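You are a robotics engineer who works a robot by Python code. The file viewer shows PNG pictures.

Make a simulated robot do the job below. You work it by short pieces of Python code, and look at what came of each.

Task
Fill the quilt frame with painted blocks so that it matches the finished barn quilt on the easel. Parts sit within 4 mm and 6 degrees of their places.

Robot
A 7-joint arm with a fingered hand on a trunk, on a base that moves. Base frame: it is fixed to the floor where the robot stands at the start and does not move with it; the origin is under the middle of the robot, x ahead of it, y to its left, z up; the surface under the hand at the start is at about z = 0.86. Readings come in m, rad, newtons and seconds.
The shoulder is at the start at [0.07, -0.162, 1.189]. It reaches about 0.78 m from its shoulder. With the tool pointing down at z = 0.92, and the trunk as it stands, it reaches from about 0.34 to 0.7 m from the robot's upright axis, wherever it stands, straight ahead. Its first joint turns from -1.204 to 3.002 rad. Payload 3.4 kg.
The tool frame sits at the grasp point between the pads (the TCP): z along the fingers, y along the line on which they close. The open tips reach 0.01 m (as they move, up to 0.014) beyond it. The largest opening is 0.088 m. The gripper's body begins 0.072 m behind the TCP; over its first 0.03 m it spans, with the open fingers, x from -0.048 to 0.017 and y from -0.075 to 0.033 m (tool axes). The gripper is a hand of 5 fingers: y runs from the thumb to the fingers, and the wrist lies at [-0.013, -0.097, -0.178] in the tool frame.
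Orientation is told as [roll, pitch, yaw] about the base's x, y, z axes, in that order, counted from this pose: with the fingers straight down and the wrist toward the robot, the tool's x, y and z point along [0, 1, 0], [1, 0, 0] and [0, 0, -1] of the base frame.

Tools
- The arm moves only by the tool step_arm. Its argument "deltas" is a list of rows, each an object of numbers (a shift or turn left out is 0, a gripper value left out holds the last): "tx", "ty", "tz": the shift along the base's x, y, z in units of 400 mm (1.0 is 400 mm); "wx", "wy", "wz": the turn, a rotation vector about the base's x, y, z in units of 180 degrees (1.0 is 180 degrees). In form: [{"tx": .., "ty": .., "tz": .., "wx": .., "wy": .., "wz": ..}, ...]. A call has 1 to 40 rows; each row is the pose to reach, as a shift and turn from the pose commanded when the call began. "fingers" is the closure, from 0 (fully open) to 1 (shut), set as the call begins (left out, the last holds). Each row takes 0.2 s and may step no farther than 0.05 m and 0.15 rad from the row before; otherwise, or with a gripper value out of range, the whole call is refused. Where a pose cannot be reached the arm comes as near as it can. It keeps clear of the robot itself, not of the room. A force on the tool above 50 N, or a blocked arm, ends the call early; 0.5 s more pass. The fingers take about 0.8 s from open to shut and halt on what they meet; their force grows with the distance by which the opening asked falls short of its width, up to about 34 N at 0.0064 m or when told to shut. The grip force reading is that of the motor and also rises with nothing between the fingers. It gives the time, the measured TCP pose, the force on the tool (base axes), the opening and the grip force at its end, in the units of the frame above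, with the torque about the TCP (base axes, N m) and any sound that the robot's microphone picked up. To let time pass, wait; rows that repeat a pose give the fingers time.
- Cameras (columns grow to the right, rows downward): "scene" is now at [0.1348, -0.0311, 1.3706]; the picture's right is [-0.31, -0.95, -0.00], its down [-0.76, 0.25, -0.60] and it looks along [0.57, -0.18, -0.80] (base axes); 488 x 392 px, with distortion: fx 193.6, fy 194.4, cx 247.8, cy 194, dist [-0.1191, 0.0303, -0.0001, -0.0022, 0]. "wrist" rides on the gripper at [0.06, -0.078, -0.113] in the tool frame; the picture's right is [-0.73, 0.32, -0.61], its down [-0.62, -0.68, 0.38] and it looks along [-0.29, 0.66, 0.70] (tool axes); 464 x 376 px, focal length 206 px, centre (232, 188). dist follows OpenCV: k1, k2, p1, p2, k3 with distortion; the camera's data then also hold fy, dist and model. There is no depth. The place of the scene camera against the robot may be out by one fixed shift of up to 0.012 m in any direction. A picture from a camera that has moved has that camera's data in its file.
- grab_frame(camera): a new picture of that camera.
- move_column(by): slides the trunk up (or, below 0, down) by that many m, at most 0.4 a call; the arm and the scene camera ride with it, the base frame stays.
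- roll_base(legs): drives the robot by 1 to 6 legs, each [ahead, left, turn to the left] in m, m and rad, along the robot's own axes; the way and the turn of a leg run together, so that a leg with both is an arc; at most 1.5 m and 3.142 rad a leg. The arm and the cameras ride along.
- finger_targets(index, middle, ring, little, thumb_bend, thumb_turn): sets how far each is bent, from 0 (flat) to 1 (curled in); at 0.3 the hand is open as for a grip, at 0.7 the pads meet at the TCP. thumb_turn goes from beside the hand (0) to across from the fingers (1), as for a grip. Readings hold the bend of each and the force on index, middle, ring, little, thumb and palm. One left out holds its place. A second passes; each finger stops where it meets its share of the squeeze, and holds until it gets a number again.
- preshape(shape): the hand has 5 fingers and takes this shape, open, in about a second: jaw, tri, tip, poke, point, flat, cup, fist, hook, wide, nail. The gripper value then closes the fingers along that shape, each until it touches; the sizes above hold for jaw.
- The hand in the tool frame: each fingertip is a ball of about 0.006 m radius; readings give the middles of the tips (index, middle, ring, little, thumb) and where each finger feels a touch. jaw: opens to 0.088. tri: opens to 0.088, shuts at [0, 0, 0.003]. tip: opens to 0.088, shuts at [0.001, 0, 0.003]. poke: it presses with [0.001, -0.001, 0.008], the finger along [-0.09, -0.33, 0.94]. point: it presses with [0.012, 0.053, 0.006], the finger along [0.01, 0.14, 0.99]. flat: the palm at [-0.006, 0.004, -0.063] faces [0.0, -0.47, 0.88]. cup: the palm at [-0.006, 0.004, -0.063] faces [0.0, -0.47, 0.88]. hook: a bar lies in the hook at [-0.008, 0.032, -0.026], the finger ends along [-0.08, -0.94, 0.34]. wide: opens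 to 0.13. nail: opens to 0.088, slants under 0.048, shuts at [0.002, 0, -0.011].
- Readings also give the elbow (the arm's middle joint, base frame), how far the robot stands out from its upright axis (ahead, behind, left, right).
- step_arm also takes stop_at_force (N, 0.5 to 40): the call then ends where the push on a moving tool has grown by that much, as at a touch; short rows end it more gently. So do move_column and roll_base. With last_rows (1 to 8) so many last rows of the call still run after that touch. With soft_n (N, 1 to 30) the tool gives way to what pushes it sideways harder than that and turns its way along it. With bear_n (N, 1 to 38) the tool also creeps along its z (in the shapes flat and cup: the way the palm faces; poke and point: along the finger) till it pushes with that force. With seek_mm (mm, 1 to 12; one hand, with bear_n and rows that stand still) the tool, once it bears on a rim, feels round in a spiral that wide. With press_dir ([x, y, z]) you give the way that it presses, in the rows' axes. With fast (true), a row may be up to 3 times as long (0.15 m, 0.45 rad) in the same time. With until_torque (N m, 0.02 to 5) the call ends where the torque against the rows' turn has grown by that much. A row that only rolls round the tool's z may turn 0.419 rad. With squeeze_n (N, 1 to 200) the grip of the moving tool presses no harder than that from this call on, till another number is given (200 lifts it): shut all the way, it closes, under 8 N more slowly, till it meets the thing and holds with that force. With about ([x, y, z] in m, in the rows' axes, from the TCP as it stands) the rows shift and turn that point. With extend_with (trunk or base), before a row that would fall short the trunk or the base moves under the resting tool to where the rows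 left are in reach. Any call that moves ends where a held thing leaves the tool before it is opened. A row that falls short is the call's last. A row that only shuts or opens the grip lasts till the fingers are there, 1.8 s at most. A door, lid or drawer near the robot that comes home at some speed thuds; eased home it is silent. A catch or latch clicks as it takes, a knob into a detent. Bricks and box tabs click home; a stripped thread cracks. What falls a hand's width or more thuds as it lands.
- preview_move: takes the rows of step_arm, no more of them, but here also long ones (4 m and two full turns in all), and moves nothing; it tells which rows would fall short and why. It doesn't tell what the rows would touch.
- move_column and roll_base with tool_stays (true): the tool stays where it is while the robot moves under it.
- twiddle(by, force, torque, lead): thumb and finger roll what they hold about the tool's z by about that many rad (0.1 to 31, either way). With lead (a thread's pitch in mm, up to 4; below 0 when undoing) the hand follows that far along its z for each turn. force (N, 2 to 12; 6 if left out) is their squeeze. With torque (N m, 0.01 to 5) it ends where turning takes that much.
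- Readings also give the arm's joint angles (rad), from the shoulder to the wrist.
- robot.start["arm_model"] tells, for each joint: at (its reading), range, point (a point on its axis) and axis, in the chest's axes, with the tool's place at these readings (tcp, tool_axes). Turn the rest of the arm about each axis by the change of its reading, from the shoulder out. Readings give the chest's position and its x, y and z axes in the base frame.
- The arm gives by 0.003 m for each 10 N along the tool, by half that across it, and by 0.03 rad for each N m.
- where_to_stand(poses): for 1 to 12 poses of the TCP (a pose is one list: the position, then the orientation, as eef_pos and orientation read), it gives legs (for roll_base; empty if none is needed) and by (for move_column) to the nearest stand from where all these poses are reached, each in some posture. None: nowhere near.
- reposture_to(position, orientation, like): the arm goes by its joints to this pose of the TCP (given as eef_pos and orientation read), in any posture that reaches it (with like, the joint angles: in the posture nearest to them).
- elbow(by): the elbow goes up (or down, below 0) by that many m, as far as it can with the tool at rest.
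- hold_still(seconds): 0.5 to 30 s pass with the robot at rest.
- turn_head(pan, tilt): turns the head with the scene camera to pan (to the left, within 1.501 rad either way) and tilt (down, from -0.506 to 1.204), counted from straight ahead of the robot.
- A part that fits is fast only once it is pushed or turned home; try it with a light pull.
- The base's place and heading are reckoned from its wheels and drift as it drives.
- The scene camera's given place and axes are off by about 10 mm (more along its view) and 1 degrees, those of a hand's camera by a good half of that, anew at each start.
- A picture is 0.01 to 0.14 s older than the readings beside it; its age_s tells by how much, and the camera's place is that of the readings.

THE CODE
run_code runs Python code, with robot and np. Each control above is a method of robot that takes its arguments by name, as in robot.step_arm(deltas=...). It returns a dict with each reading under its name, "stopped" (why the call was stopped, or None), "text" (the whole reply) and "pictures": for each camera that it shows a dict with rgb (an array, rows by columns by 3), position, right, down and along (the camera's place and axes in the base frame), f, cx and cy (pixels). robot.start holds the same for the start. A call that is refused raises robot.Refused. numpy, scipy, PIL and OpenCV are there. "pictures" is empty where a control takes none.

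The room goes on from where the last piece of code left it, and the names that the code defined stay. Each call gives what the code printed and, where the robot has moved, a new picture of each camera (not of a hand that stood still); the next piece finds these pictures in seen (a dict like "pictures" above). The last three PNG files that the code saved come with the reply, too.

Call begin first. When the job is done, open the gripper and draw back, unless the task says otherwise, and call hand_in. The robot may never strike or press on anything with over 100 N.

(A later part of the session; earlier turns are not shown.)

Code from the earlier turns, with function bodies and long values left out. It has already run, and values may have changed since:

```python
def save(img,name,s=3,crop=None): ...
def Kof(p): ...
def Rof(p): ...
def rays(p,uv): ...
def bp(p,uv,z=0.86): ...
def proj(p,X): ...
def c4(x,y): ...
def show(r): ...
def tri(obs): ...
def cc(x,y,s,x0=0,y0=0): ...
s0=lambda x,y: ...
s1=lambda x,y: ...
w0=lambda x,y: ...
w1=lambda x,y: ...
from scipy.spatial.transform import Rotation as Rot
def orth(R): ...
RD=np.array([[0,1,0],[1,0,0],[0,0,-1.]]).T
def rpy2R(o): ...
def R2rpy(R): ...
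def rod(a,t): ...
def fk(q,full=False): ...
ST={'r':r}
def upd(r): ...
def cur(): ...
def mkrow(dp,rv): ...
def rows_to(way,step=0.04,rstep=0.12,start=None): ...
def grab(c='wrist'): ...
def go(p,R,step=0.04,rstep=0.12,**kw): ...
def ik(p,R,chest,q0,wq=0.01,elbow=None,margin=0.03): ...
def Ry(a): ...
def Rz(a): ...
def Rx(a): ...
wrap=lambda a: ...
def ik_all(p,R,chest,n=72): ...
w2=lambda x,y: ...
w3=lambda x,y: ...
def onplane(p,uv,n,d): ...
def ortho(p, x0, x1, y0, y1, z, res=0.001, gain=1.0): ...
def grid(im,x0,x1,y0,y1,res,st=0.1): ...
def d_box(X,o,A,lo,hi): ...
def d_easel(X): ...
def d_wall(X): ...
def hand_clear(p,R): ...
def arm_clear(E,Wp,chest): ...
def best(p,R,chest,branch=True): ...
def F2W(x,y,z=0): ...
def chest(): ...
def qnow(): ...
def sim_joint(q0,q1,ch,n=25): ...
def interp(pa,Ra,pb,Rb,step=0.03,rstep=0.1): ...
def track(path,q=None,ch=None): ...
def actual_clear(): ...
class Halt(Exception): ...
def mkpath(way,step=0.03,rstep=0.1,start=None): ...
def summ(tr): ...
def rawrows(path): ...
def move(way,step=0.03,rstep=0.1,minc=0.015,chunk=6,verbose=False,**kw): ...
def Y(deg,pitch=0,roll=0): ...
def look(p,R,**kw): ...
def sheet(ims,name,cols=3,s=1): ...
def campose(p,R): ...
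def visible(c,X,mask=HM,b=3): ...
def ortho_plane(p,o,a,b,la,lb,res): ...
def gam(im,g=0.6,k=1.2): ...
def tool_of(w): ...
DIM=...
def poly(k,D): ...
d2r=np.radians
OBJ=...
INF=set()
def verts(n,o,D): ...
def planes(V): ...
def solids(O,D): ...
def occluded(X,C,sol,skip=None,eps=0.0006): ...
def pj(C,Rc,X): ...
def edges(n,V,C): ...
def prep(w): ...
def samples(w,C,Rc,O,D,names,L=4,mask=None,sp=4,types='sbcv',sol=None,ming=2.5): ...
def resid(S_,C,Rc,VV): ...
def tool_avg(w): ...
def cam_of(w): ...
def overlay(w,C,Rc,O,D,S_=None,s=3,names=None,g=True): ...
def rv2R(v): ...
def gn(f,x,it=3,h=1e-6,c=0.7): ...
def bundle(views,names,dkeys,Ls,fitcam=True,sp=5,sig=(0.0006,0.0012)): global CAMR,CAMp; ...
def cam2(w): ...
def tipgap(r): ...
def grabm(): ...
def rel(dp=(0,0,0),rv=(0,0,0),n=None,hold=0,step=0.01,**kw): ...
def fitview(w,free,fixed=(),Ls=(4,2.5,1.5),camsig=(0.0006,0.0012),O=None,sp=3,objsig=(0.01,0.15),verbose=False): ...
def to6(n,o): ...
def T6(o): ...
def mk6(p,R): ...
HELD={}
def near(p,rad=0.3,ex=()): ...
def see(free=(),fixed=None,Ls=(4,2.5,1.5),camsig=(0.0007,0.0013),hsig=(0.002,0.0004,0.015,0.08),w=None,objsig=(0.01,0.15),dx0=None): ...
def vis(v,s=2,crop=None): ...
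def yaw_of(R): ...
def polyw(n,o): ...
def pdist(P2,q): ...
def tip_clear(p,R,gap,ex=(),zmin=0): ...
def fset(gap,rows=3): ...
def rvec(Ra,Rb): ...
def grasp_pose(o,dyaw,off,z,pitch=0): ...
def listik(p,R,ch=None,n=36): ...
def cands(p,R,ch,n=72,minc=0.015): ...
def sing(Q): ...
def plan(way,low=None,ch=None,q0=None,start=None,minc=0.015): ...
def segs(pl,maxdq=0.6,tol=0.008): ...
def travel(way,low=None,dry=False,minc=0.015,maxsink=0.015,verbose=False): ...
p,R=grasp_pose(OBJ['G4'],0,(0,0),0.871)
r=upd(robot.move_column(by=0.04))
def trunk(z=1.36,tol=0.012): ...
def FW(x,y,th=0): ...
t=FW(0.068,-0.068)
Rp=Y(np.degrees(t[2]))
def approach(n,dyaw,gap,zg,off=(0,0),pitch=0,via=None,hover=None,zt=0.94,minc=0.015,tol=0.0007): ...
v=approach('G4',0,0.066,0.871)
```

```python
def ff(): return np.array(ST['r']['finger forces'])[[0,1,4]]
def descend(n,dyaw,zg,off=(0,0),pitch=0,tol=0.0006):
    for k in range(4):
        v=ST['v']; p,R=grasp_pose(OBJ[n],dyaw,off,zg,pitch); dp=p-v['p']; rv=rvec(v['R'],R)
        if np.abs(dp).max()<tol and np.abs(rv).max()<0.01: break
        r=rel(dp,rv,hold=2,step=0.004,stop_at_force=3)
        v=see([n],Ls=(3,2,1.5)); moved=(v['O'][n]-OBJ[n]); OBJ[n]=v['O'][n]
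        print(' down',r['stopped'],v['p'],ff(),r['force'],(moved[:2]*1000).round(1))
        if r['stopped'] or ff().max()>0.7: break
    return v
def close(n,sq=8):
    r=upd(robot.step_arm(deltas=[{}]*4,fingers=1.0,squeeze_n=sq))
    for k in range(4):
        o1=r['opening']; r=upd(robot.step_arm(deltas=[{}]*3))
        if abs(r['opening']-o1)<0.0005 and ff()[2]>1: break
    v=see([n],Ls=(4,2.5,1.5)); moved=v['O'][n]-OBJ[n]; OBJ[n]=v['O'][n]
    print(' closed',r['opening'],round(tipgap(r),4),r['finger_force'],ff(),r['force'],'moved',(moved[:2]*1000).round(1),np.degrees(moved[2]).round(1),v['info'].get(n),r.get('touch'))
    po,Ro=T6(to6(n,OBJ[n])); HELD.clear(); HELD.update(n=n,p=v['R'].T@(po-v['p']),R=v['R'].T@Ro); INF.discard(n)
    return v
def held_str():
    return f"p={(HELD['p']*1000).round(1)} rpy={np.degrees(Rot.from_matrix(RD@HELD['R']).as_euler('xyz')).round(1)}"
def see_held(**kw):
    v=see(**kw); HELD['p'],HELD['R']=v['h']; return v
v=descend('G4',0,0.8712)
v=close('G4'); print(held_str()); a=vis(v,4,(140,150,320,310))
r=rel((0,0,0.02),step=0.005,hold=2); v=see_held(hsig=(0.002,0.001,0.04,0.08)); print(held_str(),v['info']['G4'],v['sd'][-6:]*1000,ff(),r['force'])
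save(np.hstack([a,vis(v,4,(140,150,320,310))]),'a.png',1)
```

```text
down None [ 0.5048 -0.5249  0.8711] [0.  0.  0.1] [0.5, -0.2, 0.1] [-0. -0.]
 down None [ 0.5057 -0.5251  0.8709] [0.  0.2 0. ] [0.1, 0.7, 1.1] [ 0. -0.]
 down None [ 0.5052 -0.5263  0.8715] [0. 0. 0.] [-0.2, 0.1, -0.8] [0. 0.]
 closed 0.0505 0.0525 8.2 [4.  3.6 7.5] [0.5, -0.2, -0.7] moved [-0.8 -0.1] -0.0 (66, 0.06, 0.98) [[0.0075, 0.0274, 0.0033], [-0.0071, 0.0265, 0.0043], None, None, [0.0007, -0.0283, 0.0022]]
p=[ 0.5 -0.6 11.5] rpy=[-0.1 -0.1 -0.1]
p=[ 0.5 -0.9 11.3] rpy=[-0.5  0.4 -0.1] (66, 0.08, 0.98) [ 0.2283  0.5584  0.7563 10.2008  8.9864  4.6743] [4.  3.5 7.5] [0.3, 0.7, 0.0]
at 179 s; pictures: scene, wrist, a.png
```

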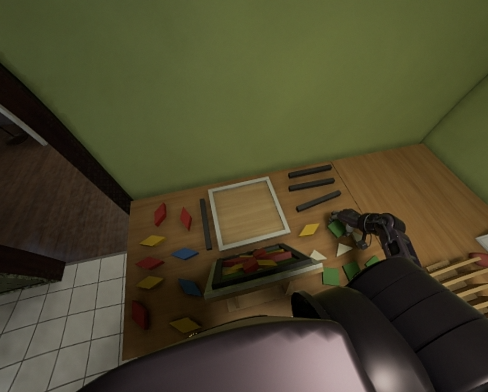

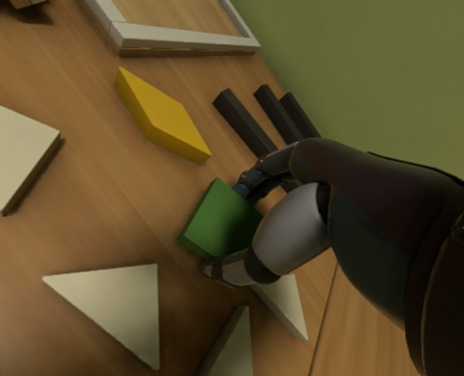

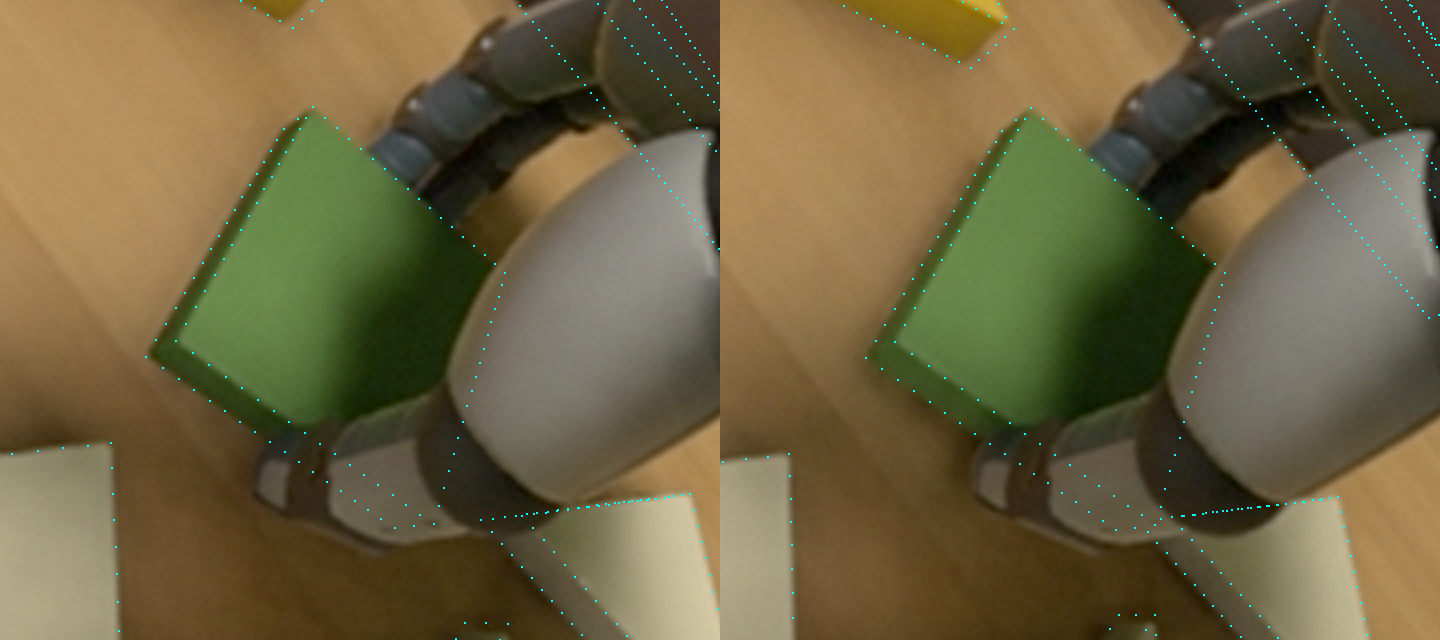

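```python
HELD['p']=np.array([0.0005,-0.0006,0.0115]); HELD['R']=orth(RD.T@Rot.from_euler('xyz',d2r([-0.1,-0.1,-0.1])).as_matrix())
SYM=dict(G=np.pi/2,T=2*np.pi,R=np.pi,Y=np.pi,K=np.pi)
def inF(o):
    F=OBJ['F']; return np.r_[(Rz(-F[2])[:2,:2]@(o[:2]-F[:2])),wrap(o[2]-F[2])]
def tool_for(t,h,held=None):
    hp,hR=(HELD['p'],HELD['R']) if held is None else held
    R=Rz(t[2])@hR.T; return np.r_[t[:2],DIM['ff']+h]-R@hp,R
def pick_theta(t,yaw):
    """choose among the block's symmetric turns the one that puts the tool nearest to yaw (deg)"""
    s=SYM[HELD['n'][0]]; c=[np.r_[t[:2],t[2]+k*s] for k in range(-4,5)]
    return min(c,key=lambda t:abs(wrap(yaw_of(tool_for(t,0)[1])-d2r(yaw))))
def piece_err(v,t,h):
    n=HELD['n']; po,Ro=T6(v['O'][n]); yaw=np.arctan2(Ro[1,0]-Ro[0,1],Ro[0,0]+Ro[1,1])
    return np.r_[t[:2],DIM['ff']+h]-po,wrap(t[2]-yaw),po,np.array([-Ro[1,2],Ro[0,2]])
def servo(t,h,tol=0.0004,atol=0.3,n=5,step=0.004,force=2.5,level=False,Ls=(3,2,1.5),v=None,**kw):
    for k in range(n+1):
        if v is None or k: v=see(Ls=Ls,**kw)
        dp,da,po,tilt=piece_err(v,t,h)
        print('  servo h=%.1f'%(h*1000),(dp*1000).round(1),round(np.degrees(da),2),'tilt',np.degrees(tilt).round(1),v['info'].get(HELD['n']),v['info'].get('F'),ff(),ST['r']['force'])
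        if (np.abs(dp[:2]).max()<tol and abs(dp[2])<max(tol,0.0006) and abs(da)<d2r(atol)) or k==n: break
        if np.abs(dp[:2]).max()>0.012 or abs(da)>0.15: raise Halt('servo error large')
        rv=np.r_[-tilt if level else (0,0),da]; arm=po-v['p']
        r=rel(dp-np.cross(rv,arm),rv,hold=3,step=step,stop_at_force=force)
        if r['stopped'] or 'short' in r['text']:
            v=see(Ls=Ls,**kw); print('  STOP',r['stopped'],r['force'],(piece_err(v,t,h)[0]*1000).round(1)); v['stopped']=True; return v
    return v
def carry(t,via=None,zt=0.94,hover=0.04,minc=0.015):
    p,R=tool_for(t,0); pc,Rc=cur()
    if pc[2]<zt-0.01: rel((0,0,zt-pc[2]),step=0.015); pc,Rc=cur()
    travel((via or [])+[(np.r_[p[:2],max(zt,p[2]+hover)],R)],low=(p,R),minc=minc)
    if ff()[2]<1: raise Halt('lost it?')
t=pick_theta(FW(0.068,-0.068),0); print(t)
carry(t,via=[(np.array([0.62,-0.42,0.96]),Y(5))])
v=servo(t,0.015,tol=0.001,atol=0.6,Ls=(5,3,1.5),step=0.012)
v=servo(t,0.002,v=v)
save(vis(v,3),'a.png',1); print(qnow(),chest(),actual_clear(),v['info'],v['h'][0],v['dx']*1000)
```

```text
[ 0.7503 -0.3005 -6.3303]
Traceback (most recent call last):
  File "code42", line 34, in <module>
    carry(t,via=[(np.array([0.62,-0.42,0.96]),Y(5))])
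    ~~~~~^^^^^^^^^^^^^^^^^^^^^^^^^^^^^^^^^^^^^^^^^^^^
  File "code42", line 31, in carry
    travel((via or [])+[(np.r_[p[:2],max(zt,p[2]+hover)],R)],low=(p,R),minc=minc)
    ~~~~~~^^^^^^^^^^^^^^^^^^^^^^^^^^^^^^^^^^^^^^^^^^^^^^^^^^^^^^^^^^^^^^^^^^^^^^^
  File "code38", line 51, in travel
    r=upd(robot.reposture_to(position=s['p'].tolist(),orientation=R2rpy(s['R']).tolist(),like=s['q'].tolist()))
          ~~~~~~~~~~~~~~~~~~^^^^^^^^^^^^^^^^^^^^^^^^^^^^^^^^^^^^^^^^^^^^^^^^^^^^^^^^^^^^^^^^^^^^^^^^^^^^^^^^^^
Refused: it found no way there; nothing moved
at 183 s; pictures: scene, wrist
```

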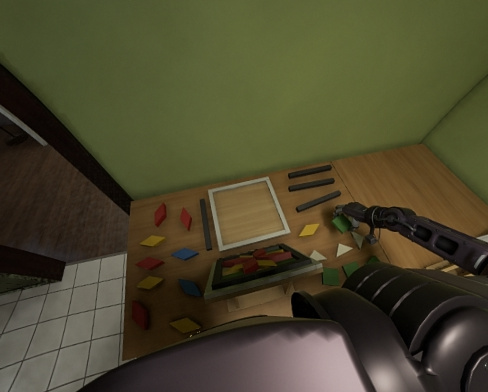

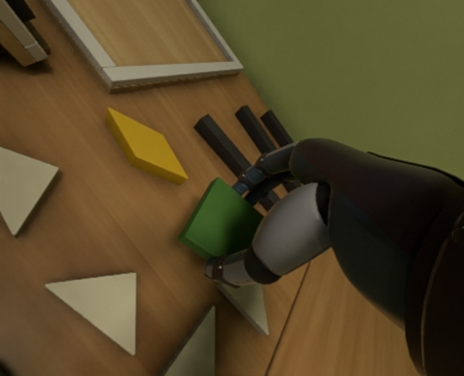

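```python
show(ST['r'])
p,R=tool_for(t,0)
pl=travel([(np.array([0.62,-0.42,0.96]),Y(5)),(np.r_[p[:2],0.94],R)],low=(p,R),dry=True)
```

```text
{'stopped': None, 'time': 182.6, 'eef_pos': [0.5023, -0.5246, 0.9387], 'orientation': [0.004, 0.002, 0.258], 'force': [-0.1, 1.3, -0.2], 'opening': 0.0492, 'finger_force': 8.5, 'joint angles': [-1.019, 1.168, 0.36, 1.745, -1.548, 0.346, 2.562], 'elbow': [0.2099, -0.5383, 1.28], 'robot x, y, heading': [0.2171, -0.0869, 0.004], 'chest position': [0.2184, -0.0929, 1.361]}
   [ 0.502 -0.525  0.939] [-1.08  1.23  0.33  1.73 -1.42  0.26  2.49] 0.13 0.0 0.142
   [ 0.522 -0.507  0.942] [-0.79  1.68 -0.35  1.79 -1.32 -0.23  2.78] 0.68 0.007 0.115
   [ 0.542 -0.49   0.946] [-0.97  1.63 -0.07  1.83 -0.66 -0.17  2.11] 0.67 0.0 0.105
   [ 0.561 -0.472  0.949] [-0.29  1.51 -0.58  1.87  0.27 -0.24  1.13] 0.99 0.0 0.091
   [ 0.62 -0.42  0.96] [ 0.02  1.28 -0.62  1.92  0.56 -0.61  0.8 ] 0.38 0.0 0.084
   [ 0.685 -0.361  0.95 ] [ 0.42  1.04 -0.91  1.8   0.49 -0.83  0.88] 0.4 0.002 0.086
   [ 0.751 -0.301  0.94 ] [ 0.83  0.83 -1.34  1.58  0.46 -0.87  1.13] 0.43 0.003 0.042
  low [ 0.76  0.74 -1.36  1.39  0.38 -0.74  1.15] 5.68
at 183 s; pictures: none, as the robot has not moved
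```

```python
way=[(np.array([0.53,-0.50,0.95]),Y(15)),(np.array([0.62,-0.42,0.96]),Y(5)),(np.r_[p[:2],0.94],R)]
rows=rows_to(way,0.02,0.1)
print(len(rows),robot.preview_move(deltas=rows)['text'])
try:
    r=upd(robot.reposture_to(position=[0.503,-0.525,0.96],orientation=R2rpy(cur()[1]).tolist(),like=[-0.8,0.95,0.45,1.8,-1.7,0.65,2.5])); show(r)
except robot.Refused as e: print('refused',e)
```

```text
18 would fall short: row 16, 17, 18 (row 16: joint 5, 7 at its end (1 is at the shoulder); short by 0.022 m and 0.035 rad; another posture of the arm reaches the last pose; with extend_with the robot looks for a place from which the rows are in reach)
fingertips at the last pose, as now bent (base frame): [[0.783, -0.296, 0.938], [0.783, -0.31, 0.938], [0.747, -0.323, 0.996], [0.746, -0.333, 1.0], [0.72, -0.3, 0.939]]
{'stopped': None, 'time': 183.7, 'eef_pos': [0.5035, -0.5254, 0.9592], 'orientation': [0.005, 0.0, 0.258], 'force': [-0.9, 0.0, -0.7], 'opening': 0.0492, 'finger_force': 7.9, 'joint angles': [-0.866, 0.927, 0.532, 1.806, -1.731, 0.695, 2.562], 'elbow': [0.1728, -0.507, 1.2294], 'robot x, y, heading': [0.2171, -0.0869, 0.004], 'chest position': [0.2189, -0.0937, 1.3603]}
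at 184 s; pictures: scene, wrist
```

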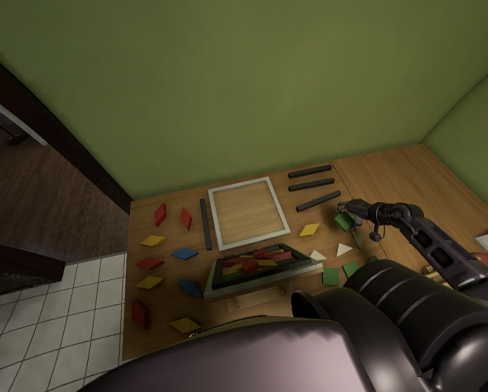

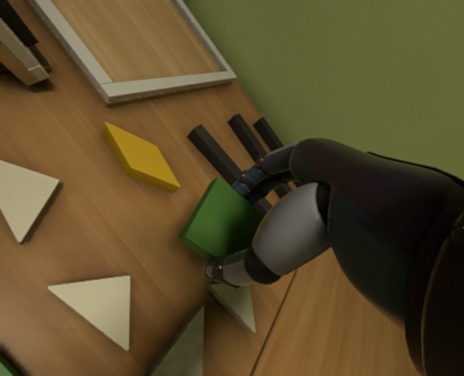

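```python
try:
    pl=travel([(np.array([0.62,-0.42,0.97]),Y(5)),(np.r_[p[:2],0.95],R)],low=(p,R),verbose=True)
except robot.Refused as e: print('refused',e)
show(ST['r'])
```

```text
[ 0.503 -0.525  0.959] [-1.05  1.11  0.48  1.79 -1.58  0.45  2.58] 0.25 0.0 0.143
   [ 0.523 -0.508  0.961] [-0.62  1.76 -0.55  1.84 -1.33 -0.27  2.84] 1.03 0.016 0.099
   [ 0.542 -0.49   0.963] [-0.64  1.71 -0.42  1.88 -0.78 -0.2   2.3 ] 0.54 0.0 0.108
   [ 0.562 -0.473  0.965] [-0.66  1.59 -0.24  1.91  0.13 -0.23  1.33] 0.96 0.0 0.095
   [ 0.581 -0.455  0.966] [-0.35  1.46 -0.4   1.94  0.52 -0.38  0.88] 0.45 0.0 0.089
   [ 0.642 -0.4    0.967] [ 0.11  1.19 -0.62  1.92  0.57 -0.75  0.76] 0.47 0.004 0.087
   [ 0.707 -0.341  0.957] [ 0.45  0.94 -0.85  1.78  0.49 -0.94  0.84] 0.33 0.001 0.083
   [ 0.751 -0.301  0.95 ] [ 0.84  0.85 -1.34  1.62  0.48 -0.9   1.12] 0.49 0.001 0.042
  low [ 0.76  0.74 -1.36  1.39  0.38 -0.74  1.16] 6.12
Traceback (most recent call last):
  File "code45", line 3, in <module>
    pl=travel([(np.array([0.62,-0.42,0.97]),Y(5)),(np.r_[p[:2],0.95],R)],low=(p,R),verbose=True)
  File "code38", line 48, in travel
    if max(s['sink'] for s in sg)>maxsink or min(s['clear'] for s in sg)<minc-0.005: raise Halt('joint path unsafe %s'%[(round(s['dq'],2),round(s['sink'],3),round(s['clear'],3)) for s in sg])
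                                                                                     ^^^^^^^^^^^^^^^^^^^^^^^^^^^^^^^^^^^^^^^^^^^^^^^^^^^^^^^^^^^^^^^^^^^^^^^^^^^^^^^^^^^^^^^^^^^^^^^^^^^^^^^^^^
Halt: joint path unsafe [(np.float64(0.25), np.float64(0.0), np.float64(0.143)), (np.float64(1.03), np.float64(0.016), np.float64(0.099)), (np.float64(0.54), np.float64(0.0), np.float64(0.108)), (np.float64(0.96), np.float64(0.0), np.float64(0.095)), (np.float64(0.45), np.float64(0.0), np.float64(0.089)), (np.float64(0.47), np.float64(0.004), np.float64(0.087)), (np.float64(0.33), np.float64(0.001), np.float64(0.083)), (np.float64(0.49), np.float64(0.001), np.float64(0.042))]
at 184 s; pictures: none, as the robot has not moved
```

```python
pc,Rc=cur(); pu=np.array([0.51,-0.525,1.0])
Q,E,Wp,m=ik_all(pu,Rc,chest(),72)
i=np.argmin(np.linalg.norm(Q-qnow(),axis=1)); qa=Q[i]; qb=qa.copy(); qb[4]+=np.pi; qb[5]*=-1; qb[6]-=np.pi
o=sim_joint(qa,qb,chest()); print(qa,qb,o.min(0).round(3),o.max(0).round(3))
if o[:,2].min()>0.94 and o[:,3:].min()>0.04:
    try:
        r=upd(robot.reposture_to(position=pu.tolist(),orientation=R2rpy(Rc).tolist(),like=qa.tolist())); show(r)
        r=upd(robot.reposture_to(position=pu.tolist(),orientation=R2rpy(Rc).tolist(),like=qb.tolist())); show(r)
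    except robot.Refused as e: print('refused',e)
```

```text
[-0.9245  0.9467  0.6625  1.8849 -1.7233  0.7743  2.6367] [-0.9245  0.9467  0.6625  1.8849  1.4183 -0.7743 -0.5049] [ 0.51  -0.607  1.     0.143  0.188  0.187] [ 0.61  -0.499  1.108  0.177  0.266  0.187]
{'stopped': None, 'time': 184.5, 'eef_pos': [0.5107, -0.5243, 1.0002], 'orientation': [0.004, 0.0, 0.258], 'force': [0.4, -0.1, -0.5], 'opening': 0.0492, 'finger_force': 8.0, 'joint angles': [-0.909, 0.935, 0.663, 1.894, -1.745, 0.792, 2.646], 'elbow': [0.1688, -0.5096, 1.2403], 'robot x, y, heading': [0.2171, -0.0869, 0.004], 'chest position': [0.2188, -0.0933, 1.3622]}
refused it found no way there; nothing moved
at 185 s; pictures: scene, wrist
```

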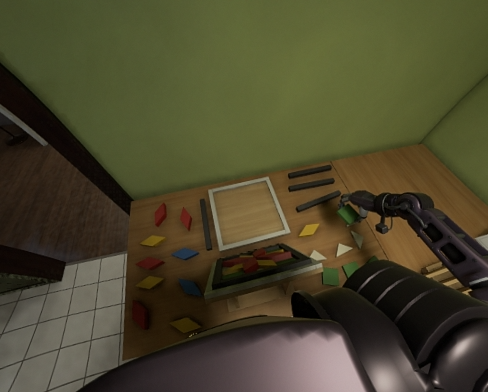

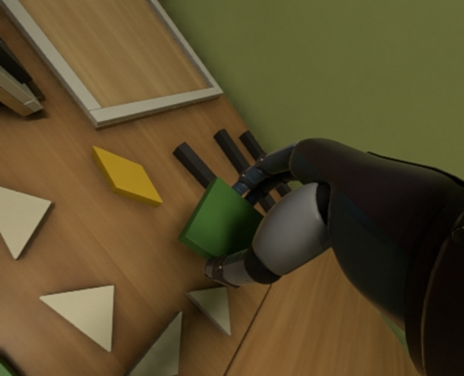

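```python
def goq(q):
    p,R=fk(q); p=p+chest()
    r=upd(robot.reposture_to(position=p.tolist(),orientation=R2rpy(R).tolist(),like=list(map(float,q)))); return r
qa=qnow(); seq=[]
for q5,q6 in [(0,0.4),(0,0.06),(1.05,0.06),(2.1,-0.06),(np.pi,-0.06),(np.pi,-0.4),(np.pi,-qa[5])]:
    q=qa.copy(); q[4]+=q5; q[6]-=q5; q[5]=q6; seq.append(q)
for a,b in zip([qa]+seq[:-1],seq): print(sim_joint(a,b,chest()).min(0).round(3))
try:
    for q in seq: r=goq(q); print(qnow(),r['eef_pos'],ff())
except robot.Refused as e: print('refused',e)
```

```text
[ 0.511 -0.546  1.003  0.144  0.213  0.187]
[ 0.572 -0.568  1.047  0.153  0.19   0.187]
[ 0.607 -0.568  1.101  0.165  0.188  0.187]
[ 0.607 -0.579  1.104  0.165  0.188  0.187]
[ 0.607 -0.579  1.101  0.167  0.19   0.187]
[ 0.572 -0.568  1.047  0.153  0.19   0.187]
[ 0.51  -0.546  1.002  0.144  0.213  0.187]
[-0.852  0.892  0.679  1.908 -1.782  0.478  2.646] [0.5726, -0.547, 1.0471] [4.2 3.5 7.7]
[-0.81   0.853  0.682  1.908 -1.756  0.185  2.583] [0.6073, -0.5679, 1.1004] [4.  3.9 8. ]
[-0.913  0.935  0.661  1.904 -0.67   0.049  1.569] [0.6086, -0.5598, 1.1079] [4.  3.9 7.9]
[-0.911  0.941  0.665  1.895  0.328 -0.059  0.579] [0.6084, -0.5809, 1.1032] [4.  3.9 7.9]
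[-0.867  0.906  0.675  1.901  1.353 -0.119 -0.48 ] [0.6055, -0.5691, 1.1018] [4.  3.8 8. ]
[-0.895  0.929  0.663  1.899  1.375 -0.414 -0.483] [0.5734, -0.5461, 1.0437] [4.  3.8 8. ]
[-0.899  0.932  0.658  1.901  1.372 -0.799 -0.478] [0.5114, -0.5246, 0.9995] [3.9 3.9 7.9]
at 195 s; pictures: scene, wrist
```

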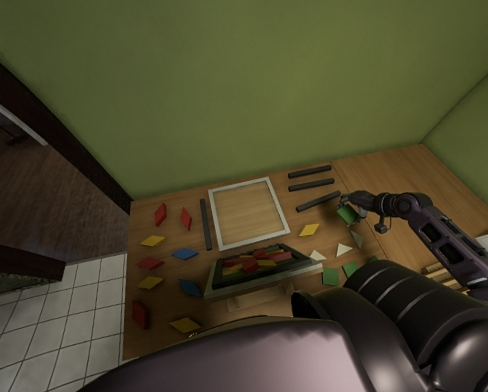

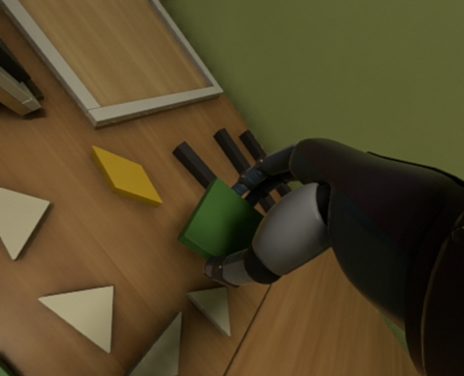

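```python
def cands(p,R,ch,n=72,minc=0.015):
    Q,E,Wp,m=ik_all(p,R,ch,n)
    if not len(Q): return Q,np.zeros(0)
    c=arm_clear(E,Wp,ch); k=(m>0.05)&(c>minc)&(Q[:,1]>0.02)&(Q[:,1]<1.5)&(E[:,2]>1.08)&(E[:,0]>ch[0]-0.1)&(Q[:,5]<-0.05)
    Q,m,c,E=Q[k],m[k],c[k],E[k]
    cost=(np.maximum(0,0.35-m)/0.35)**2+2*(np.maximum(0,0.08-c)/0.08)**2+0.5*(np.maximum(0,0.25-Q[:,1])/0.25)**2+0.5*sing(Q)
    return Q,cost
def carry(t,via=None,zt=0.95,hover=0.04,minc=0.015,**kw):
    p,R=tool_for(t,0); pc,Rc=cur()
    way=[(np.r_[pc[:2],zt],Rc)] if pc[2]<zt-0.01 else []
    travel(way+(via or [])+[(np.r_[p[:2],max(zt,p[2]+hover)],R)],low=(p,R),minc=minc,**kw)
    if ff()[2]<1 and not kw.get('dry'): raise Halt('lost it?')
carry(t,verbose=True)
v=servo(t,0.015,tol=0.001,atol=0.6,Ls=(5,3,1.5),step=0.012)
v=servo(t,0.002,v=v)
save(vis(v,3),'a.png',1); print(qnow(),chest(),actual_clear(),v['info'],v['h'][0],v['dx']*1000)
```

```text
[ 0.571 -0.469  0.987] [-0.5   0.83  0.38  1.95  0.99 -0.97 -0.17] 0.4 0.0 0.102
   [ 0.651 -0.394  0.971] [-0.08  0.81 -0.1   1.91  0.64 -1.03  0.27] 0.48 0.001 0.08
   [ 0.711 -0.338  0.958] [ 0.33  0.84 -0.63  1.76  0.48 -1.    0.67] 0.54 0.0 0.074
   [ 0.751 -0.301  0.95 ] [ 0.76  0.83 -1.21  1.61  0.47 -0.93  1.05] 0.58 0.0 0.042
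   [ 0.751 -0.301  0.95 ] [ 0.84  0.84 -1.34  1.61  0.48 -0.9   1.12] 0.13 0.0 0.042
  low [ 0.75  0.74 -1.36  1.38  0.37 -0.73  1.16] 1.02
[-0.513  0.857  0.377  1.965  1.    -0.955 -0.138] [ 0.2182 -0.0932  1.3607] 196.7
[-0.073  0.81  -0.098  1.913  0.637 -1.044  0.265] [ 0.218  -0.0935  1.36  ] 198.1
[ 0.319  0.82  -0.602  1.768  0.478 -1.03   0.648] [ 0.219  -0.0917  1.3604] 199.7
[ 0.723  0.817 -1.141  1.62   0.469 -0.958  0.998] [ 0.2203 -0.0923  1.3594] 201.1
[ 0.806  0.843 -1.269  1.625  0.482 -0.927  1.077] [ 0.2204 -0.0924  1.359 ] 202.6
  servo h=15.0 [  0.7  -0.2 -51.5] 0.19 tilt [0.3 0.9] (64, 0.27, 0.86) (318, 0.09, 0.98) [4.  4.  7.9] [0.2, -0.1, 0.4]
  servo h=15.0 [ 0.8 -0.5 -0.1] 0.68 tilt [1.5 0.6] (62, 0.47, 0.61) (320, 0.15, 0.95) [4.  3.3 7.2] [0.5, -0.8, -0.3]
  servo h=15.0 [-0.4  0.1  0.3] -0.63 tilt [1.1 0.3] (60, 0.22, 0.95) (321, 0.14, 0.95) [4.  3.3 7.3] [0.2, 1.3, -0.6]
  servo h=15.0 [-0.5 -0.1 -0.4] 0.14 tilt [1.3 1.1] (64, 0.47, 0.61) (321, 0.16, 0.94) [3.9 3.3 7.3] [0.8, -0.2, -0.2]
  servo h=2.0 [ -0.5  -0.1 -13.4] 0.14 tilt [1.3 1.1] (64, 0.47, 0.61) (321, 0.16, 0.94) [3.9 3.3 7.3] [0.8, -0.2, -0.2]
  servo h=2.0 [-0.9 -1.1  0.2] -1.12 tilt [0.8 0.3] (55, 0.22, 0.84) (328, 0.17, 0.94) [4.1 3.2 7.4] [0.1, -0.4, 0.0]
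  servo h=2.0 [0.4 0.6 0.2] 0.09 tilt [0.8 0.4] (49, 0.19, 0.9) (317, 0.15, 0.97) [4.1 3.4 7.4] [1.1, 0.7, 0.8]
  servo h=2.0 [-0.3 -0.1  0.3] 0.04 tilt [0.8 0.2] (53, 0.19, 0.91) (323, 0.18, 0.96) [4.2 3.2 7.4] [1.1, -0.5, 0.1]
[ 0.723  0.74  -1.292  1.405  0.377 -0.77   1.121] [ 0.2204 -0.0922  1.3598] (np.float64(0.07392142167472363), np.float64(0.1480687182102176), np.float64(0.041142132916557585)) {'K3': (73, 0.04, 1.0), 'F': (323, 0.18, 0.96), 'G4': (53, 0.19, 0.91), 'K4': (31, 0.03, 0.97)} [ 0.0009 -0.0005  0.0115] [-0.2919  0.4412 -0.3599  1.1092  1.4589  0.2735]
at 211 s; pictures: scene, wrist, a.png
```

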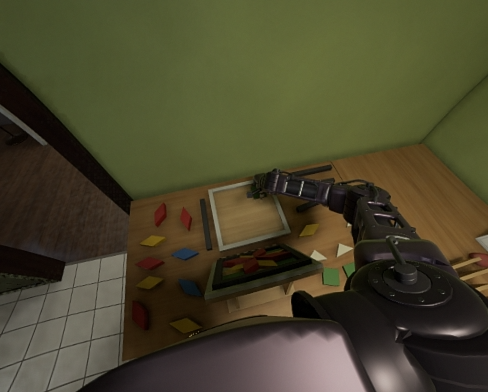

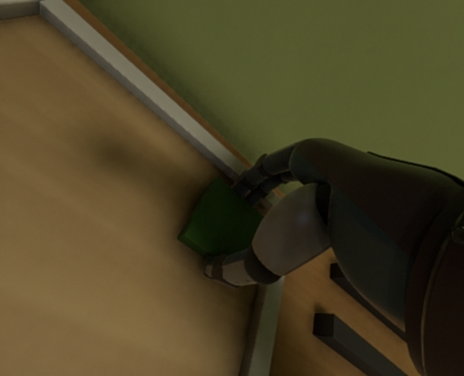

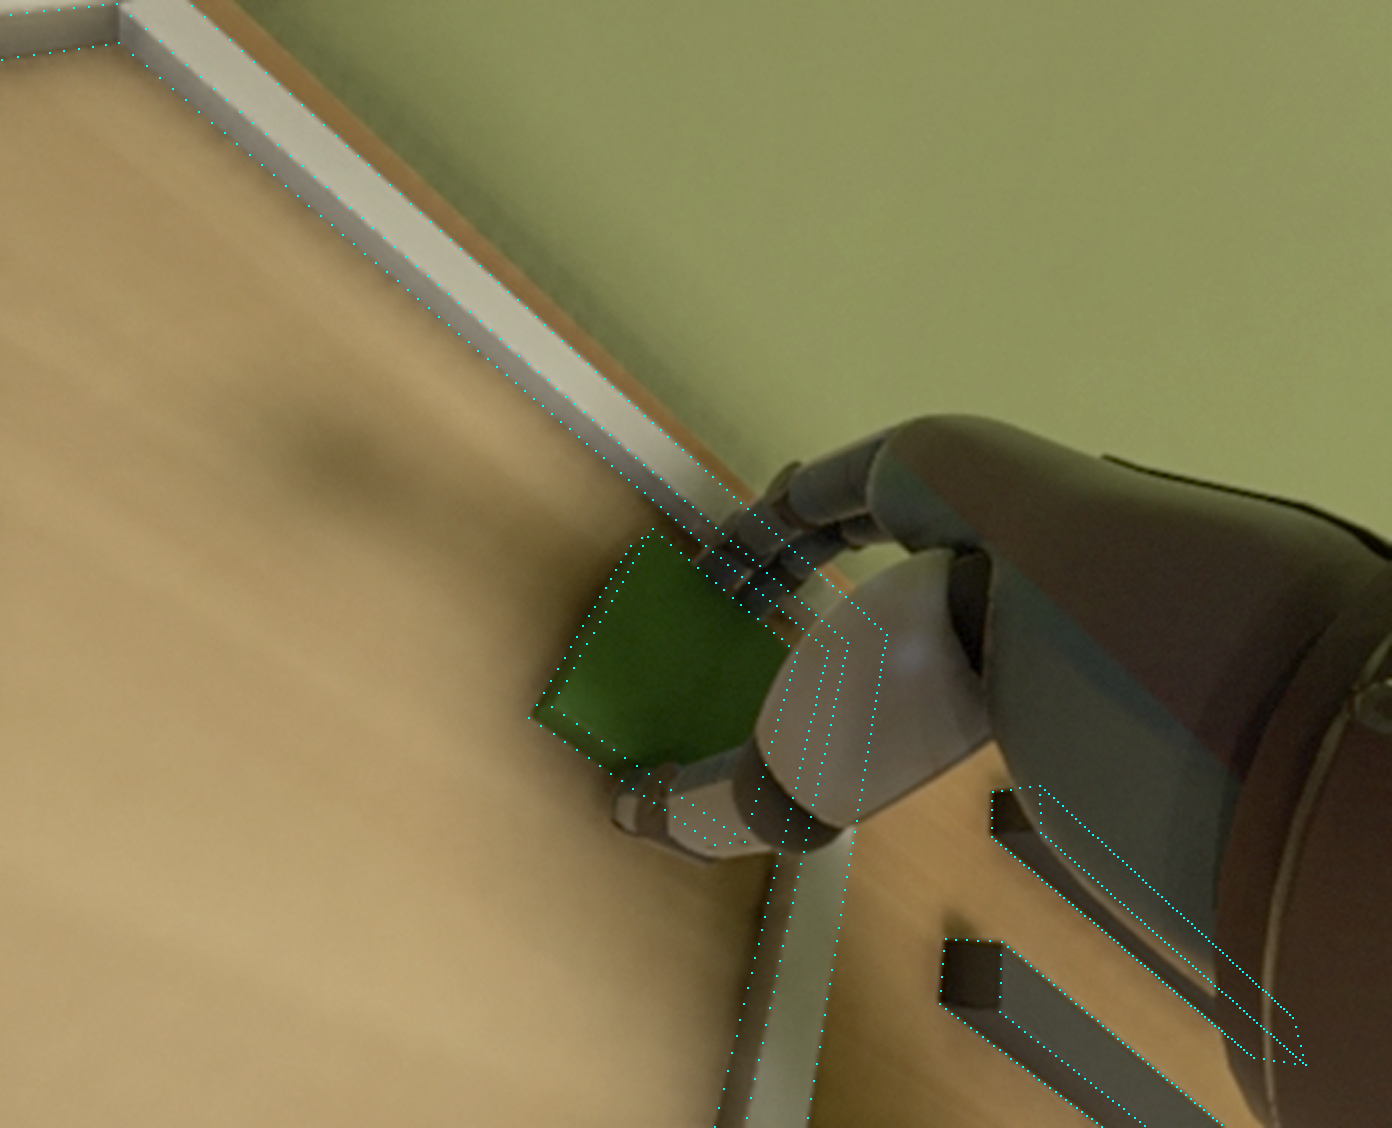

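```python
TIGHT=(0.0004,0.0003,0.005,0.005)
TGT={}
def report(n,t=None):
    t=TGT[n] if t is None else t; e=inF(OBJ[n])-inF(t); s=SYM[n[0]]; e[2]=(e[2]+s/2)%s-s/2
    return f"{n}: in frame {(inF(OBJ[n])[:2]*1000).round(1)} err {(e[:2]*1000).round(2)} mm {np.degrees(e[2]):.2f} deg"
def release(t,width,extra=0.007,lift=0.02):
    n=HELD['n']; v=ST['v']; po,Ro=T6(v['O'][n])
    fset(width+extra,rows=4)
    OBJ[n]=np.r_[po[:2],np.arctan2(Ro[1,0],Ro[0,0])]; INF.add(n); HELD.clear(); TGT[n]=t
    v=see([n],Ls=(3,2,1.5)); OBJ[n]=v['O'][n]; print(' released',report(n),v['info'].get(n),ff(),ST['r']['force'])
    r=rel((0,0,lift),step=0.004,hold=1,stop_at_force=4)
    v=see([n],Ls=(3,2,1.5)); OBJ[n]=v['O'][n]; print(' lifted',r['stopped'],report(n),v['info'].get(n))
    return v
v=servo(t,0.001,hsig=TIGHT)
r=rel((0,0,-0.0012),hold=3,stop_at_force=2.5); v=see(hsig=TIGHT); print(r['stopped'],r['force'],ff(),piece_err(v,t,0)[:2])
v=release(t,0.055)
save(vis(v,3),'a.png',1)
```

```text
servo h=1.0 [-0.2  0.1 -0.7] 0.53 tilt [0.4 0.2] (49, 0.15, 0.92) (322, 0.18, 0.96) [4.2 3.2 7.4] [1.1, -0.5, 0.1]
  servo h=1.0 [-0.1 -0.3 -0.1] -0.09 tilt [0.2 0.3] (67, 0.26, 0.87) (319, 0.21, 0.97) [4.1 3.3 7.4] [-0.8, -0.5, -0.1]
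None [0.5, -0.5, 0.3] [4.1 3.4 7.4] (array([-0.0001,  0.0007, -0.0002]), np.float64(-0.0012957640418287397))
 released G4: in frame [ 68.3 -68.8] err [ 0.33 -0.84] mm 0.60 deg (62, 0.21, 0.94) [0.1 0.  0. ] [-0.2, 0.0, -0.1]
 lifted None G4: in frame [ 68.3 -68.8] err [ 0.25 -0.8 ] mm 0.64 deg (72, 0.11, 1.0)
at 216 s; pictures: scene, wrist, a.png
```

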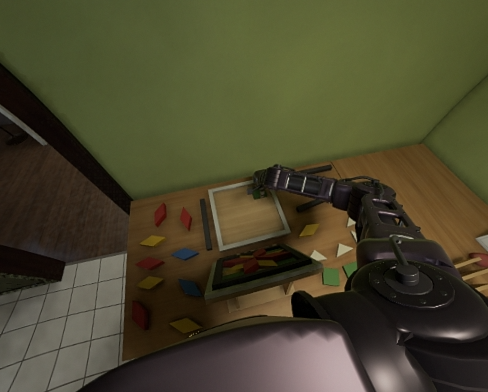

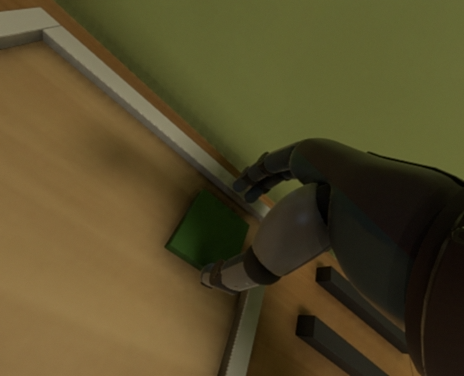

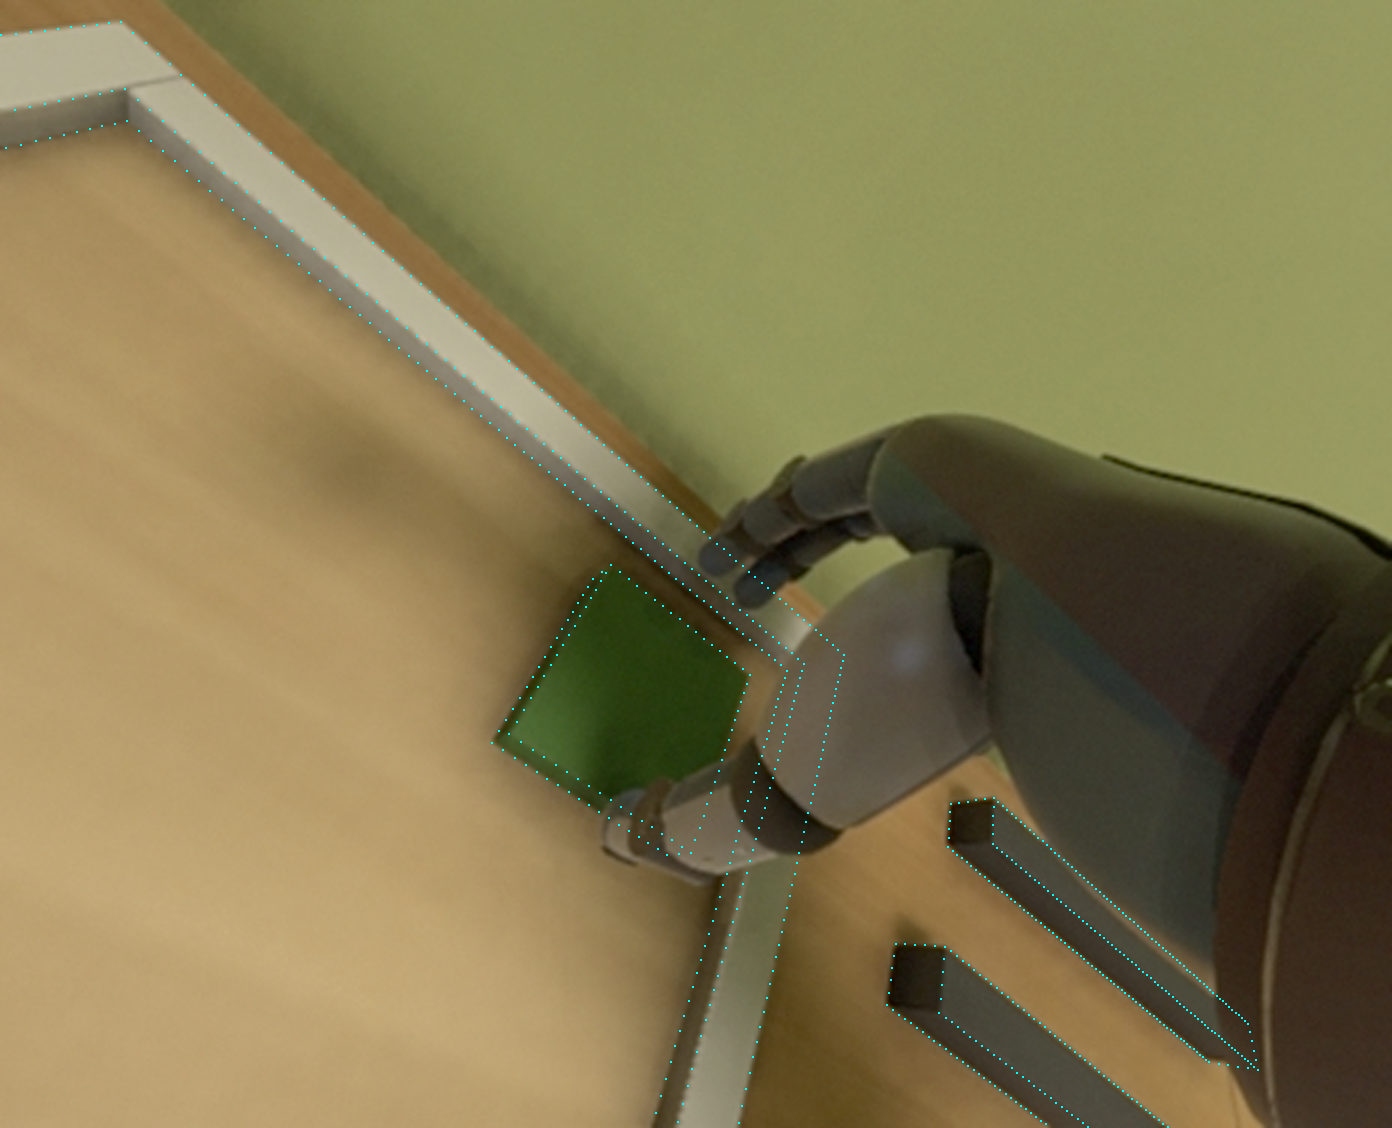

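```python
WID=dict(G=0.055,T=0.039,R=0.039,Y=0.039,K=0.019)
def pick(n,dyaw,zg,off=(0,0),gap=None,sq=8,pitch=0,via=None,zt=0.95,minc=0.015,lift=0.015):
    gap=WID[n[0]]+0.011 if gap is None else gap
    approach(n,dyaw,gap,zg,off,pitch,via=via,zt=zt,minc=minc)
    descend(n,dyaw,zg,off,pitch); v=close(n,sq); print(' held0',held_str()); a=vis(v,3,(120,120,340,330))
    if ff()[2]<2: raise Halt('no grip')
    rel((0,0,lift),step=0.005,hold=2); v=see(hsig=(0.002,0.0004,0.02,0.08))
    H0=dict(HELD); HELD['p'],HELD['R']=v['h']; print(' held1',held_str(),v['info'].get(n),ff())
    d=np.linalg.norm(HELD['p']-H0['p']); da=np.linalg.norm(rvec(HELD['R'],H0['R']))
    if d<0.0012 and da<0.025: HELD['p']=(HELD['p']+2*H0['p'])/3; HELD['R']=orth(HELD['R']+2*H0['R'])
    else: print(' ** shifted in hand',d,da)
    save(np.hstack([a,vis(v,3,(120,120,340,330))]),'pick.png',1)
def put(t,yaw,via=None,h1=0.014,minc=0.015,extra=0.007,zt=0.95):
    t=pick_theta(t,yaw); n=HELD['n']
    carry(t,via,minc=minc,zt=zt)
    v=see(Ls=(5,3,1.5),hsig=(0.002,0.0004,0.02,0.08)); d=np.linalg.norm(v['h'][0]-HELD['p']); da=np.linalg.norm(rvec(v['h'][1],HELD['R']))
    print(' in hand change',round(d*1000,1),round(np.degrees(da),1))
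    if d>0.002 or da>0.05: raise Halt('moved in hand')
    v=servo(t,h1,tol=0.001,atol=0.6,step=0.012,hsig=TIGHT)
    if v.get('stopped'): raise Halt('touch')
    v=servo(t,0.002,tol=0.0006,atol=0.5,v=v,hsig=TIGHT)
    if v.get('stopped'): raise Halt('touch')
    v=servo(t,0.0001,tol=0.00035,v=v,hsig=TIGHT,force=4)
    v=release(t,WID[n[0]],extra); save(vis(v,2),'put.png',1); return v
pick('G3',0,0.8712)
print(qnow(),chest())
```

```text
Traceback (most recent call last):
  File "code50", line 5, in pick
    approach(n,dyaw,gap,zg,off,pitch,via=via,zt=zt,minc=minc)
    ~~~~~~~~^^^^^^^^^^^^^^^^^^^^^^^^^^^^^^^^^^^^^^^^^^^^^^^^^
  File "code40", line 12, in approach
    travel(way,low=(p,R),minc=minc)
    ~~~~~~^^^^^^^^^^^^^^^^^^^^^^^^^
  File "code38", line 43, in travel
    pl=plan(way,low,minc=minc); sg=segs(pl)
  File "code38", line 23, in plan
    if not len(Q): raise Halt(f'no posture at {i}/{nt} {p} yaw {np.degrees(yaw_of(R)):.0f}')
                   ^^^^^^^^^^^^^^^^^^^^^^^^^^^^^^^^^^^^^^^^^^^^^^^^^^^^^^^^^^^^^^^^^^^^^^^^^
Halt: no posture at 22/28 [ 0.358  -0.5807  0.95  ] yaw 14
at 216 s; pictures: none, as the robot has not moved
```

```python
def cands(p,R,ch,n=72,minc=0.015):
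    Q,E,Wp,m=ik_all(p,R,ch,n)
    if not len(Q): return Q,np.zeros(0)
    c=arm_clear(E,Wp,ch); k=(m>0.05)&(c>minc)&(Q[:,1]>0.02)&(Q[:,1]<1.5)&(E[:,2]>1.03)&(E[:,0]>ch[0]-0.2)&(Q[:,5]<-0.05)
    Q,m,c,E=Q[k],m[k],c[k],E[k]
    cost=(np.maximum(0,0.35-m)/0.35)**2+2*(np.maximum(0,0.08-c)/0.08)**2+0.5*(np.maximum(0,0.25-Q[:,1])/0.25)**2+0.5*sing(Q)
    return Q,cost
def rate(p,R,ch):
    out=[]
    for z in (p[2],0.95):
        Q,c=cands(np.r_[p[:2],z],R,np.array(ch))
        out.append(None if not len(Q) else (round(float(c.min()),2),Q[c.argmin()].round(1).tolist()))
    return out
for ch in [chest(),(0.10,-0.25,1.33)]:
  print(ch)
  for n,ks in dict(G1=(0,90),G2=(0,90,-90),G3=(0,90,-90),T1=(0,),T2=(0,),T3=(0,),T4=(0,180)).items():
    for k in ks:
        p,R=grasp_pose(OBJ[n],k,(0,0),0.871); print(' ',n,round(np.degrees(yaw_of(R))),np.round(hand_clear(p,R)[0],3),*rate(p,R,ch))
```

```text
[ 0.2204 -0.0922  1.3598]
  G1 -26 0.031 (0.05, [-0.9, 1.2, -0.6, 2.1, -0.7, -1.0, 2.2]) (0.78, [-1.1, 0.1, 0.6, 2.4, 0.5, -0.8, 0.2])
  G1 64 0.084 (0.03, [-0.9, 0.6, 0.4, 1.7, 1.5, -1.1, -1.7]) (0.25, [2.3, 1.3, 2.4, 2.0, -2.2, -0.5, 2.7])
  G2 -3 0.146 (0.02, [-0.8, 0.2, 0.8, 1.7, 1.3, -0.8, -1.0]) (0.09, [-0.9, 0.2, 1.0, 2.0, 1.2, -1.1, -0.8])
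  G2 87 0.161 (0.01, [-0.8, 1.1, 0.1, 1.4, 2.0, -1.1, -2.3]) (0.44, [1.5, 0.8, 2.4, 1.7, -1.9, -1.3, 2.5])
  G2 -93 0.056 (0.54, [-0.8, 0.2, 0.4, 2.0, -0.2, -1.3, 1.5]) (1.83, [1.2, 0.1, 2.5, 2.3, 0.0, -1.1, -1.4])
  G3 15 0.264 (0.0, [-0.8, 0.6, 0.8, 1.3, 1.7, -1.0, -1.5]) (0.12, [-0.9, 0.5, 1.0, 1.5, 1.6, -1.2, -1.3])
  G3 105 0.247 (0.43, [-0.3, 1.3, -0.7, 0.9, 2.3, -1.3, -2.9]) (0.61, [1.3, 0.9, 2.5, 1.2, -2.2, -1.3, 2.5])
  G3 -75 0.16 (0.0, [-0.8, 0.3, 0.7, 1.8, 0.1, -0.9, 1.0]) (0.03, [-0.8, 0.2, 0.9, 2.1, 0.3, -1.1, 0.8])
  T1 -12 0.01 (0.38, [-0.8, 1.1, -0.3, 2.0, -0.4, -0.7, 1.6]) (0.62, [-1.0, 0.5, 0.4, 2.3, 0.4, -0.8, 0.4])
  T2 5 0.13 (0.0, [-0.8, 0.6, 0.5, 1.7, 1.3, -0.6, -0.8]) (0.0, [-0.8, 0.4, 0.8, 1.9, 1.2, -1.0, -0.7])
  T3 2 0.208 (0.0, [-0.5, 1.0, 0.1, 1.2, 1.8, -0.5, -0.9]) (0.0, [-0.8, 1.1, 0.4, 1.5, 1.6, -0.6, -0.6])
  T4 -93 0.134 (0.1, [-0.4, 1.2, -0.5, 1.7, 0.4, -1.2, 2.4]) (0.1, [1.3, 0.2, 2.3, 1.9, -0.3, -0.7, -1.2])
  T4 87 0.228 (0.6, [0.4, 1.1, -1.5, 0.5, 2.7, -1.3, -2.7]) (0.5, [0.5, 1.5, -1.5, 1.0, 2.7, -1.2, -2.5])
(0.1, -0.25, 1.33)
  G1 -26 0.031 (0.09, [-0.6, 0.2, -0.2, 2.3, -0.4, -1.1, 0.8]) None
  G1 64 0.084 (0.0, [-0.2, 1.1, -0.6, 2.1, 1.0, -0.6, -0.5]) (0.23, [-0.4, 1.1, -0.2, 2.3, 1.1, -0.8, -0.5])
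  G2 -3 0.146 (0.01, [-0.6, 1.1, -0.4, 2.2, -0.3, -0.8, 1.3]) None
  G2 87 0.161 (0.0, [-0.3, 1.1, -0.3, 1.8, 1.6, -0.9, -1.5]) (0.01, [-0.6, 1.2, 0.1, 2.1, 1.6, -1.0, -1.3])
  G2 -93 0.056 None None
  G3 15 0.264 (0.0, [-0.8, 0.5, 0.5, 2.0, 1.1, -0.8, -0.6]) (0.01, [-0.8, 0.5, 0.7, 2.2, 1.1, -1.1, -0.5])
  G3 105 0.247 (0.05, [-0.2, 1.2, -0.5, 1.6, 1.9, -1.1, -2.1]) (0.23, [-0.7, 1.4, 0.1, 1.8, 2.0, -1.2, -1.9])
  G3 -75 0.16 (1.05, [-0.5, 0.0, 0.3, 2.1, -0.4, -1.4, 1.1]) None
  T1 -12 0.01 (0.46, [-0.3, 0.2, -0.2, 2.1, -0.2, -1.2, 0.5]) None
  T2 5 0.13 (0.0, [-0.2, 1.1, -0.6, 2.0, 0.1, -0.7, 1.0]) (0.12, [-0.5, 1.1, -0.2, 2.3, 0.4, -0.9, 0.8])
  T3 2 0.208 (0.0, [0.1, 1.1, -0.6, 1.6, 0.7, -0.5, 0.6]) (0.0, [-0.2, 1.1, -0.1, 1.8, 0.8, -0.8, 0.4])
  T4 -93 0.134 (0.7, [1.3, 0.9, -2.3, 1.8, 0.8, -1.3, 2.9]) None
  T4 87 0.228 (0.0, [0.3, 1.1, -0.8, 1.3, 2.0, -1.1, -1.8]) (0.11, [0.2, 1.3, -0.7, 1.5, 2.0, -1.1, -1.7])
at 216 s; pictures: none, as the robot has not moved
```

```python
pick('G3',0,0.8712)
print(qnow(),chest())
```

```text
appr G3 (60, 0.1, 0.97) [ -0.1  -0.6 -64.2] [0.05 0.01 0.24]
 appr G3 (81, 0.1, 0.99) [-1.1 -0.1 -0.1] [-0.02  0.05 -0.09]
 appr G3 (80, 0.07, 0.99) [1.  0.8 0.3] [-0.    0.03 -0.16]
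 appr G3 (83, 0.08, 0.98) [ 0.1 -0.9 -0.2] [-0.09  0.08  0.39]
 appr G3 (82, 0.07, 0.99) [-0.5 -0.3  0.6] [-0.16  0.19 -0.13]
 down None [ 0.3349 -0.5982  0.8718] [0. 0. 0.] [-0.3, 0.3, -0.1] [-0.1 -0.2]
 down None [ 0.3346 -0.5973  0.8705] [0. 0. 0.] [0.3, 0.4, -0.3] [-0.1  0. ]
 down None [ 0.3343 -0.5978  0.8714] [0. 0. 0.] [0.4, -0.1, 0.0] [ 0.1 -0. ]
 closed 0.0503 0.0506 8.4 [3.9 3.7 7.4] [-0.5, -0.1, -0.5] moved [-0.5 -0.1] -0.1 (66, 0.06, 0.98) [[0.0066, 0.0269, 0.0034], [-0.0073, 0.0269, 0.0028], None, None, [-0.0003, -0.0277, 0.0018]]
 held0 p=[ 0.1 -0.  11.4] rpy=[-0.1 -0.2 -0.2]
 held1 p=[ 0.1 -0.1 11.3] rpy=[-0.7 -0.6 -0. ] (66, 0.04, 0.98) [3.9 3.7 7.6]
[-0.763  0.506  0.899  1.339  1.592 -1.121 -1.473] [ 0.2173 -0.0933  1.3613]
at 239 s; pictures: scene, wrist, pick.png
```

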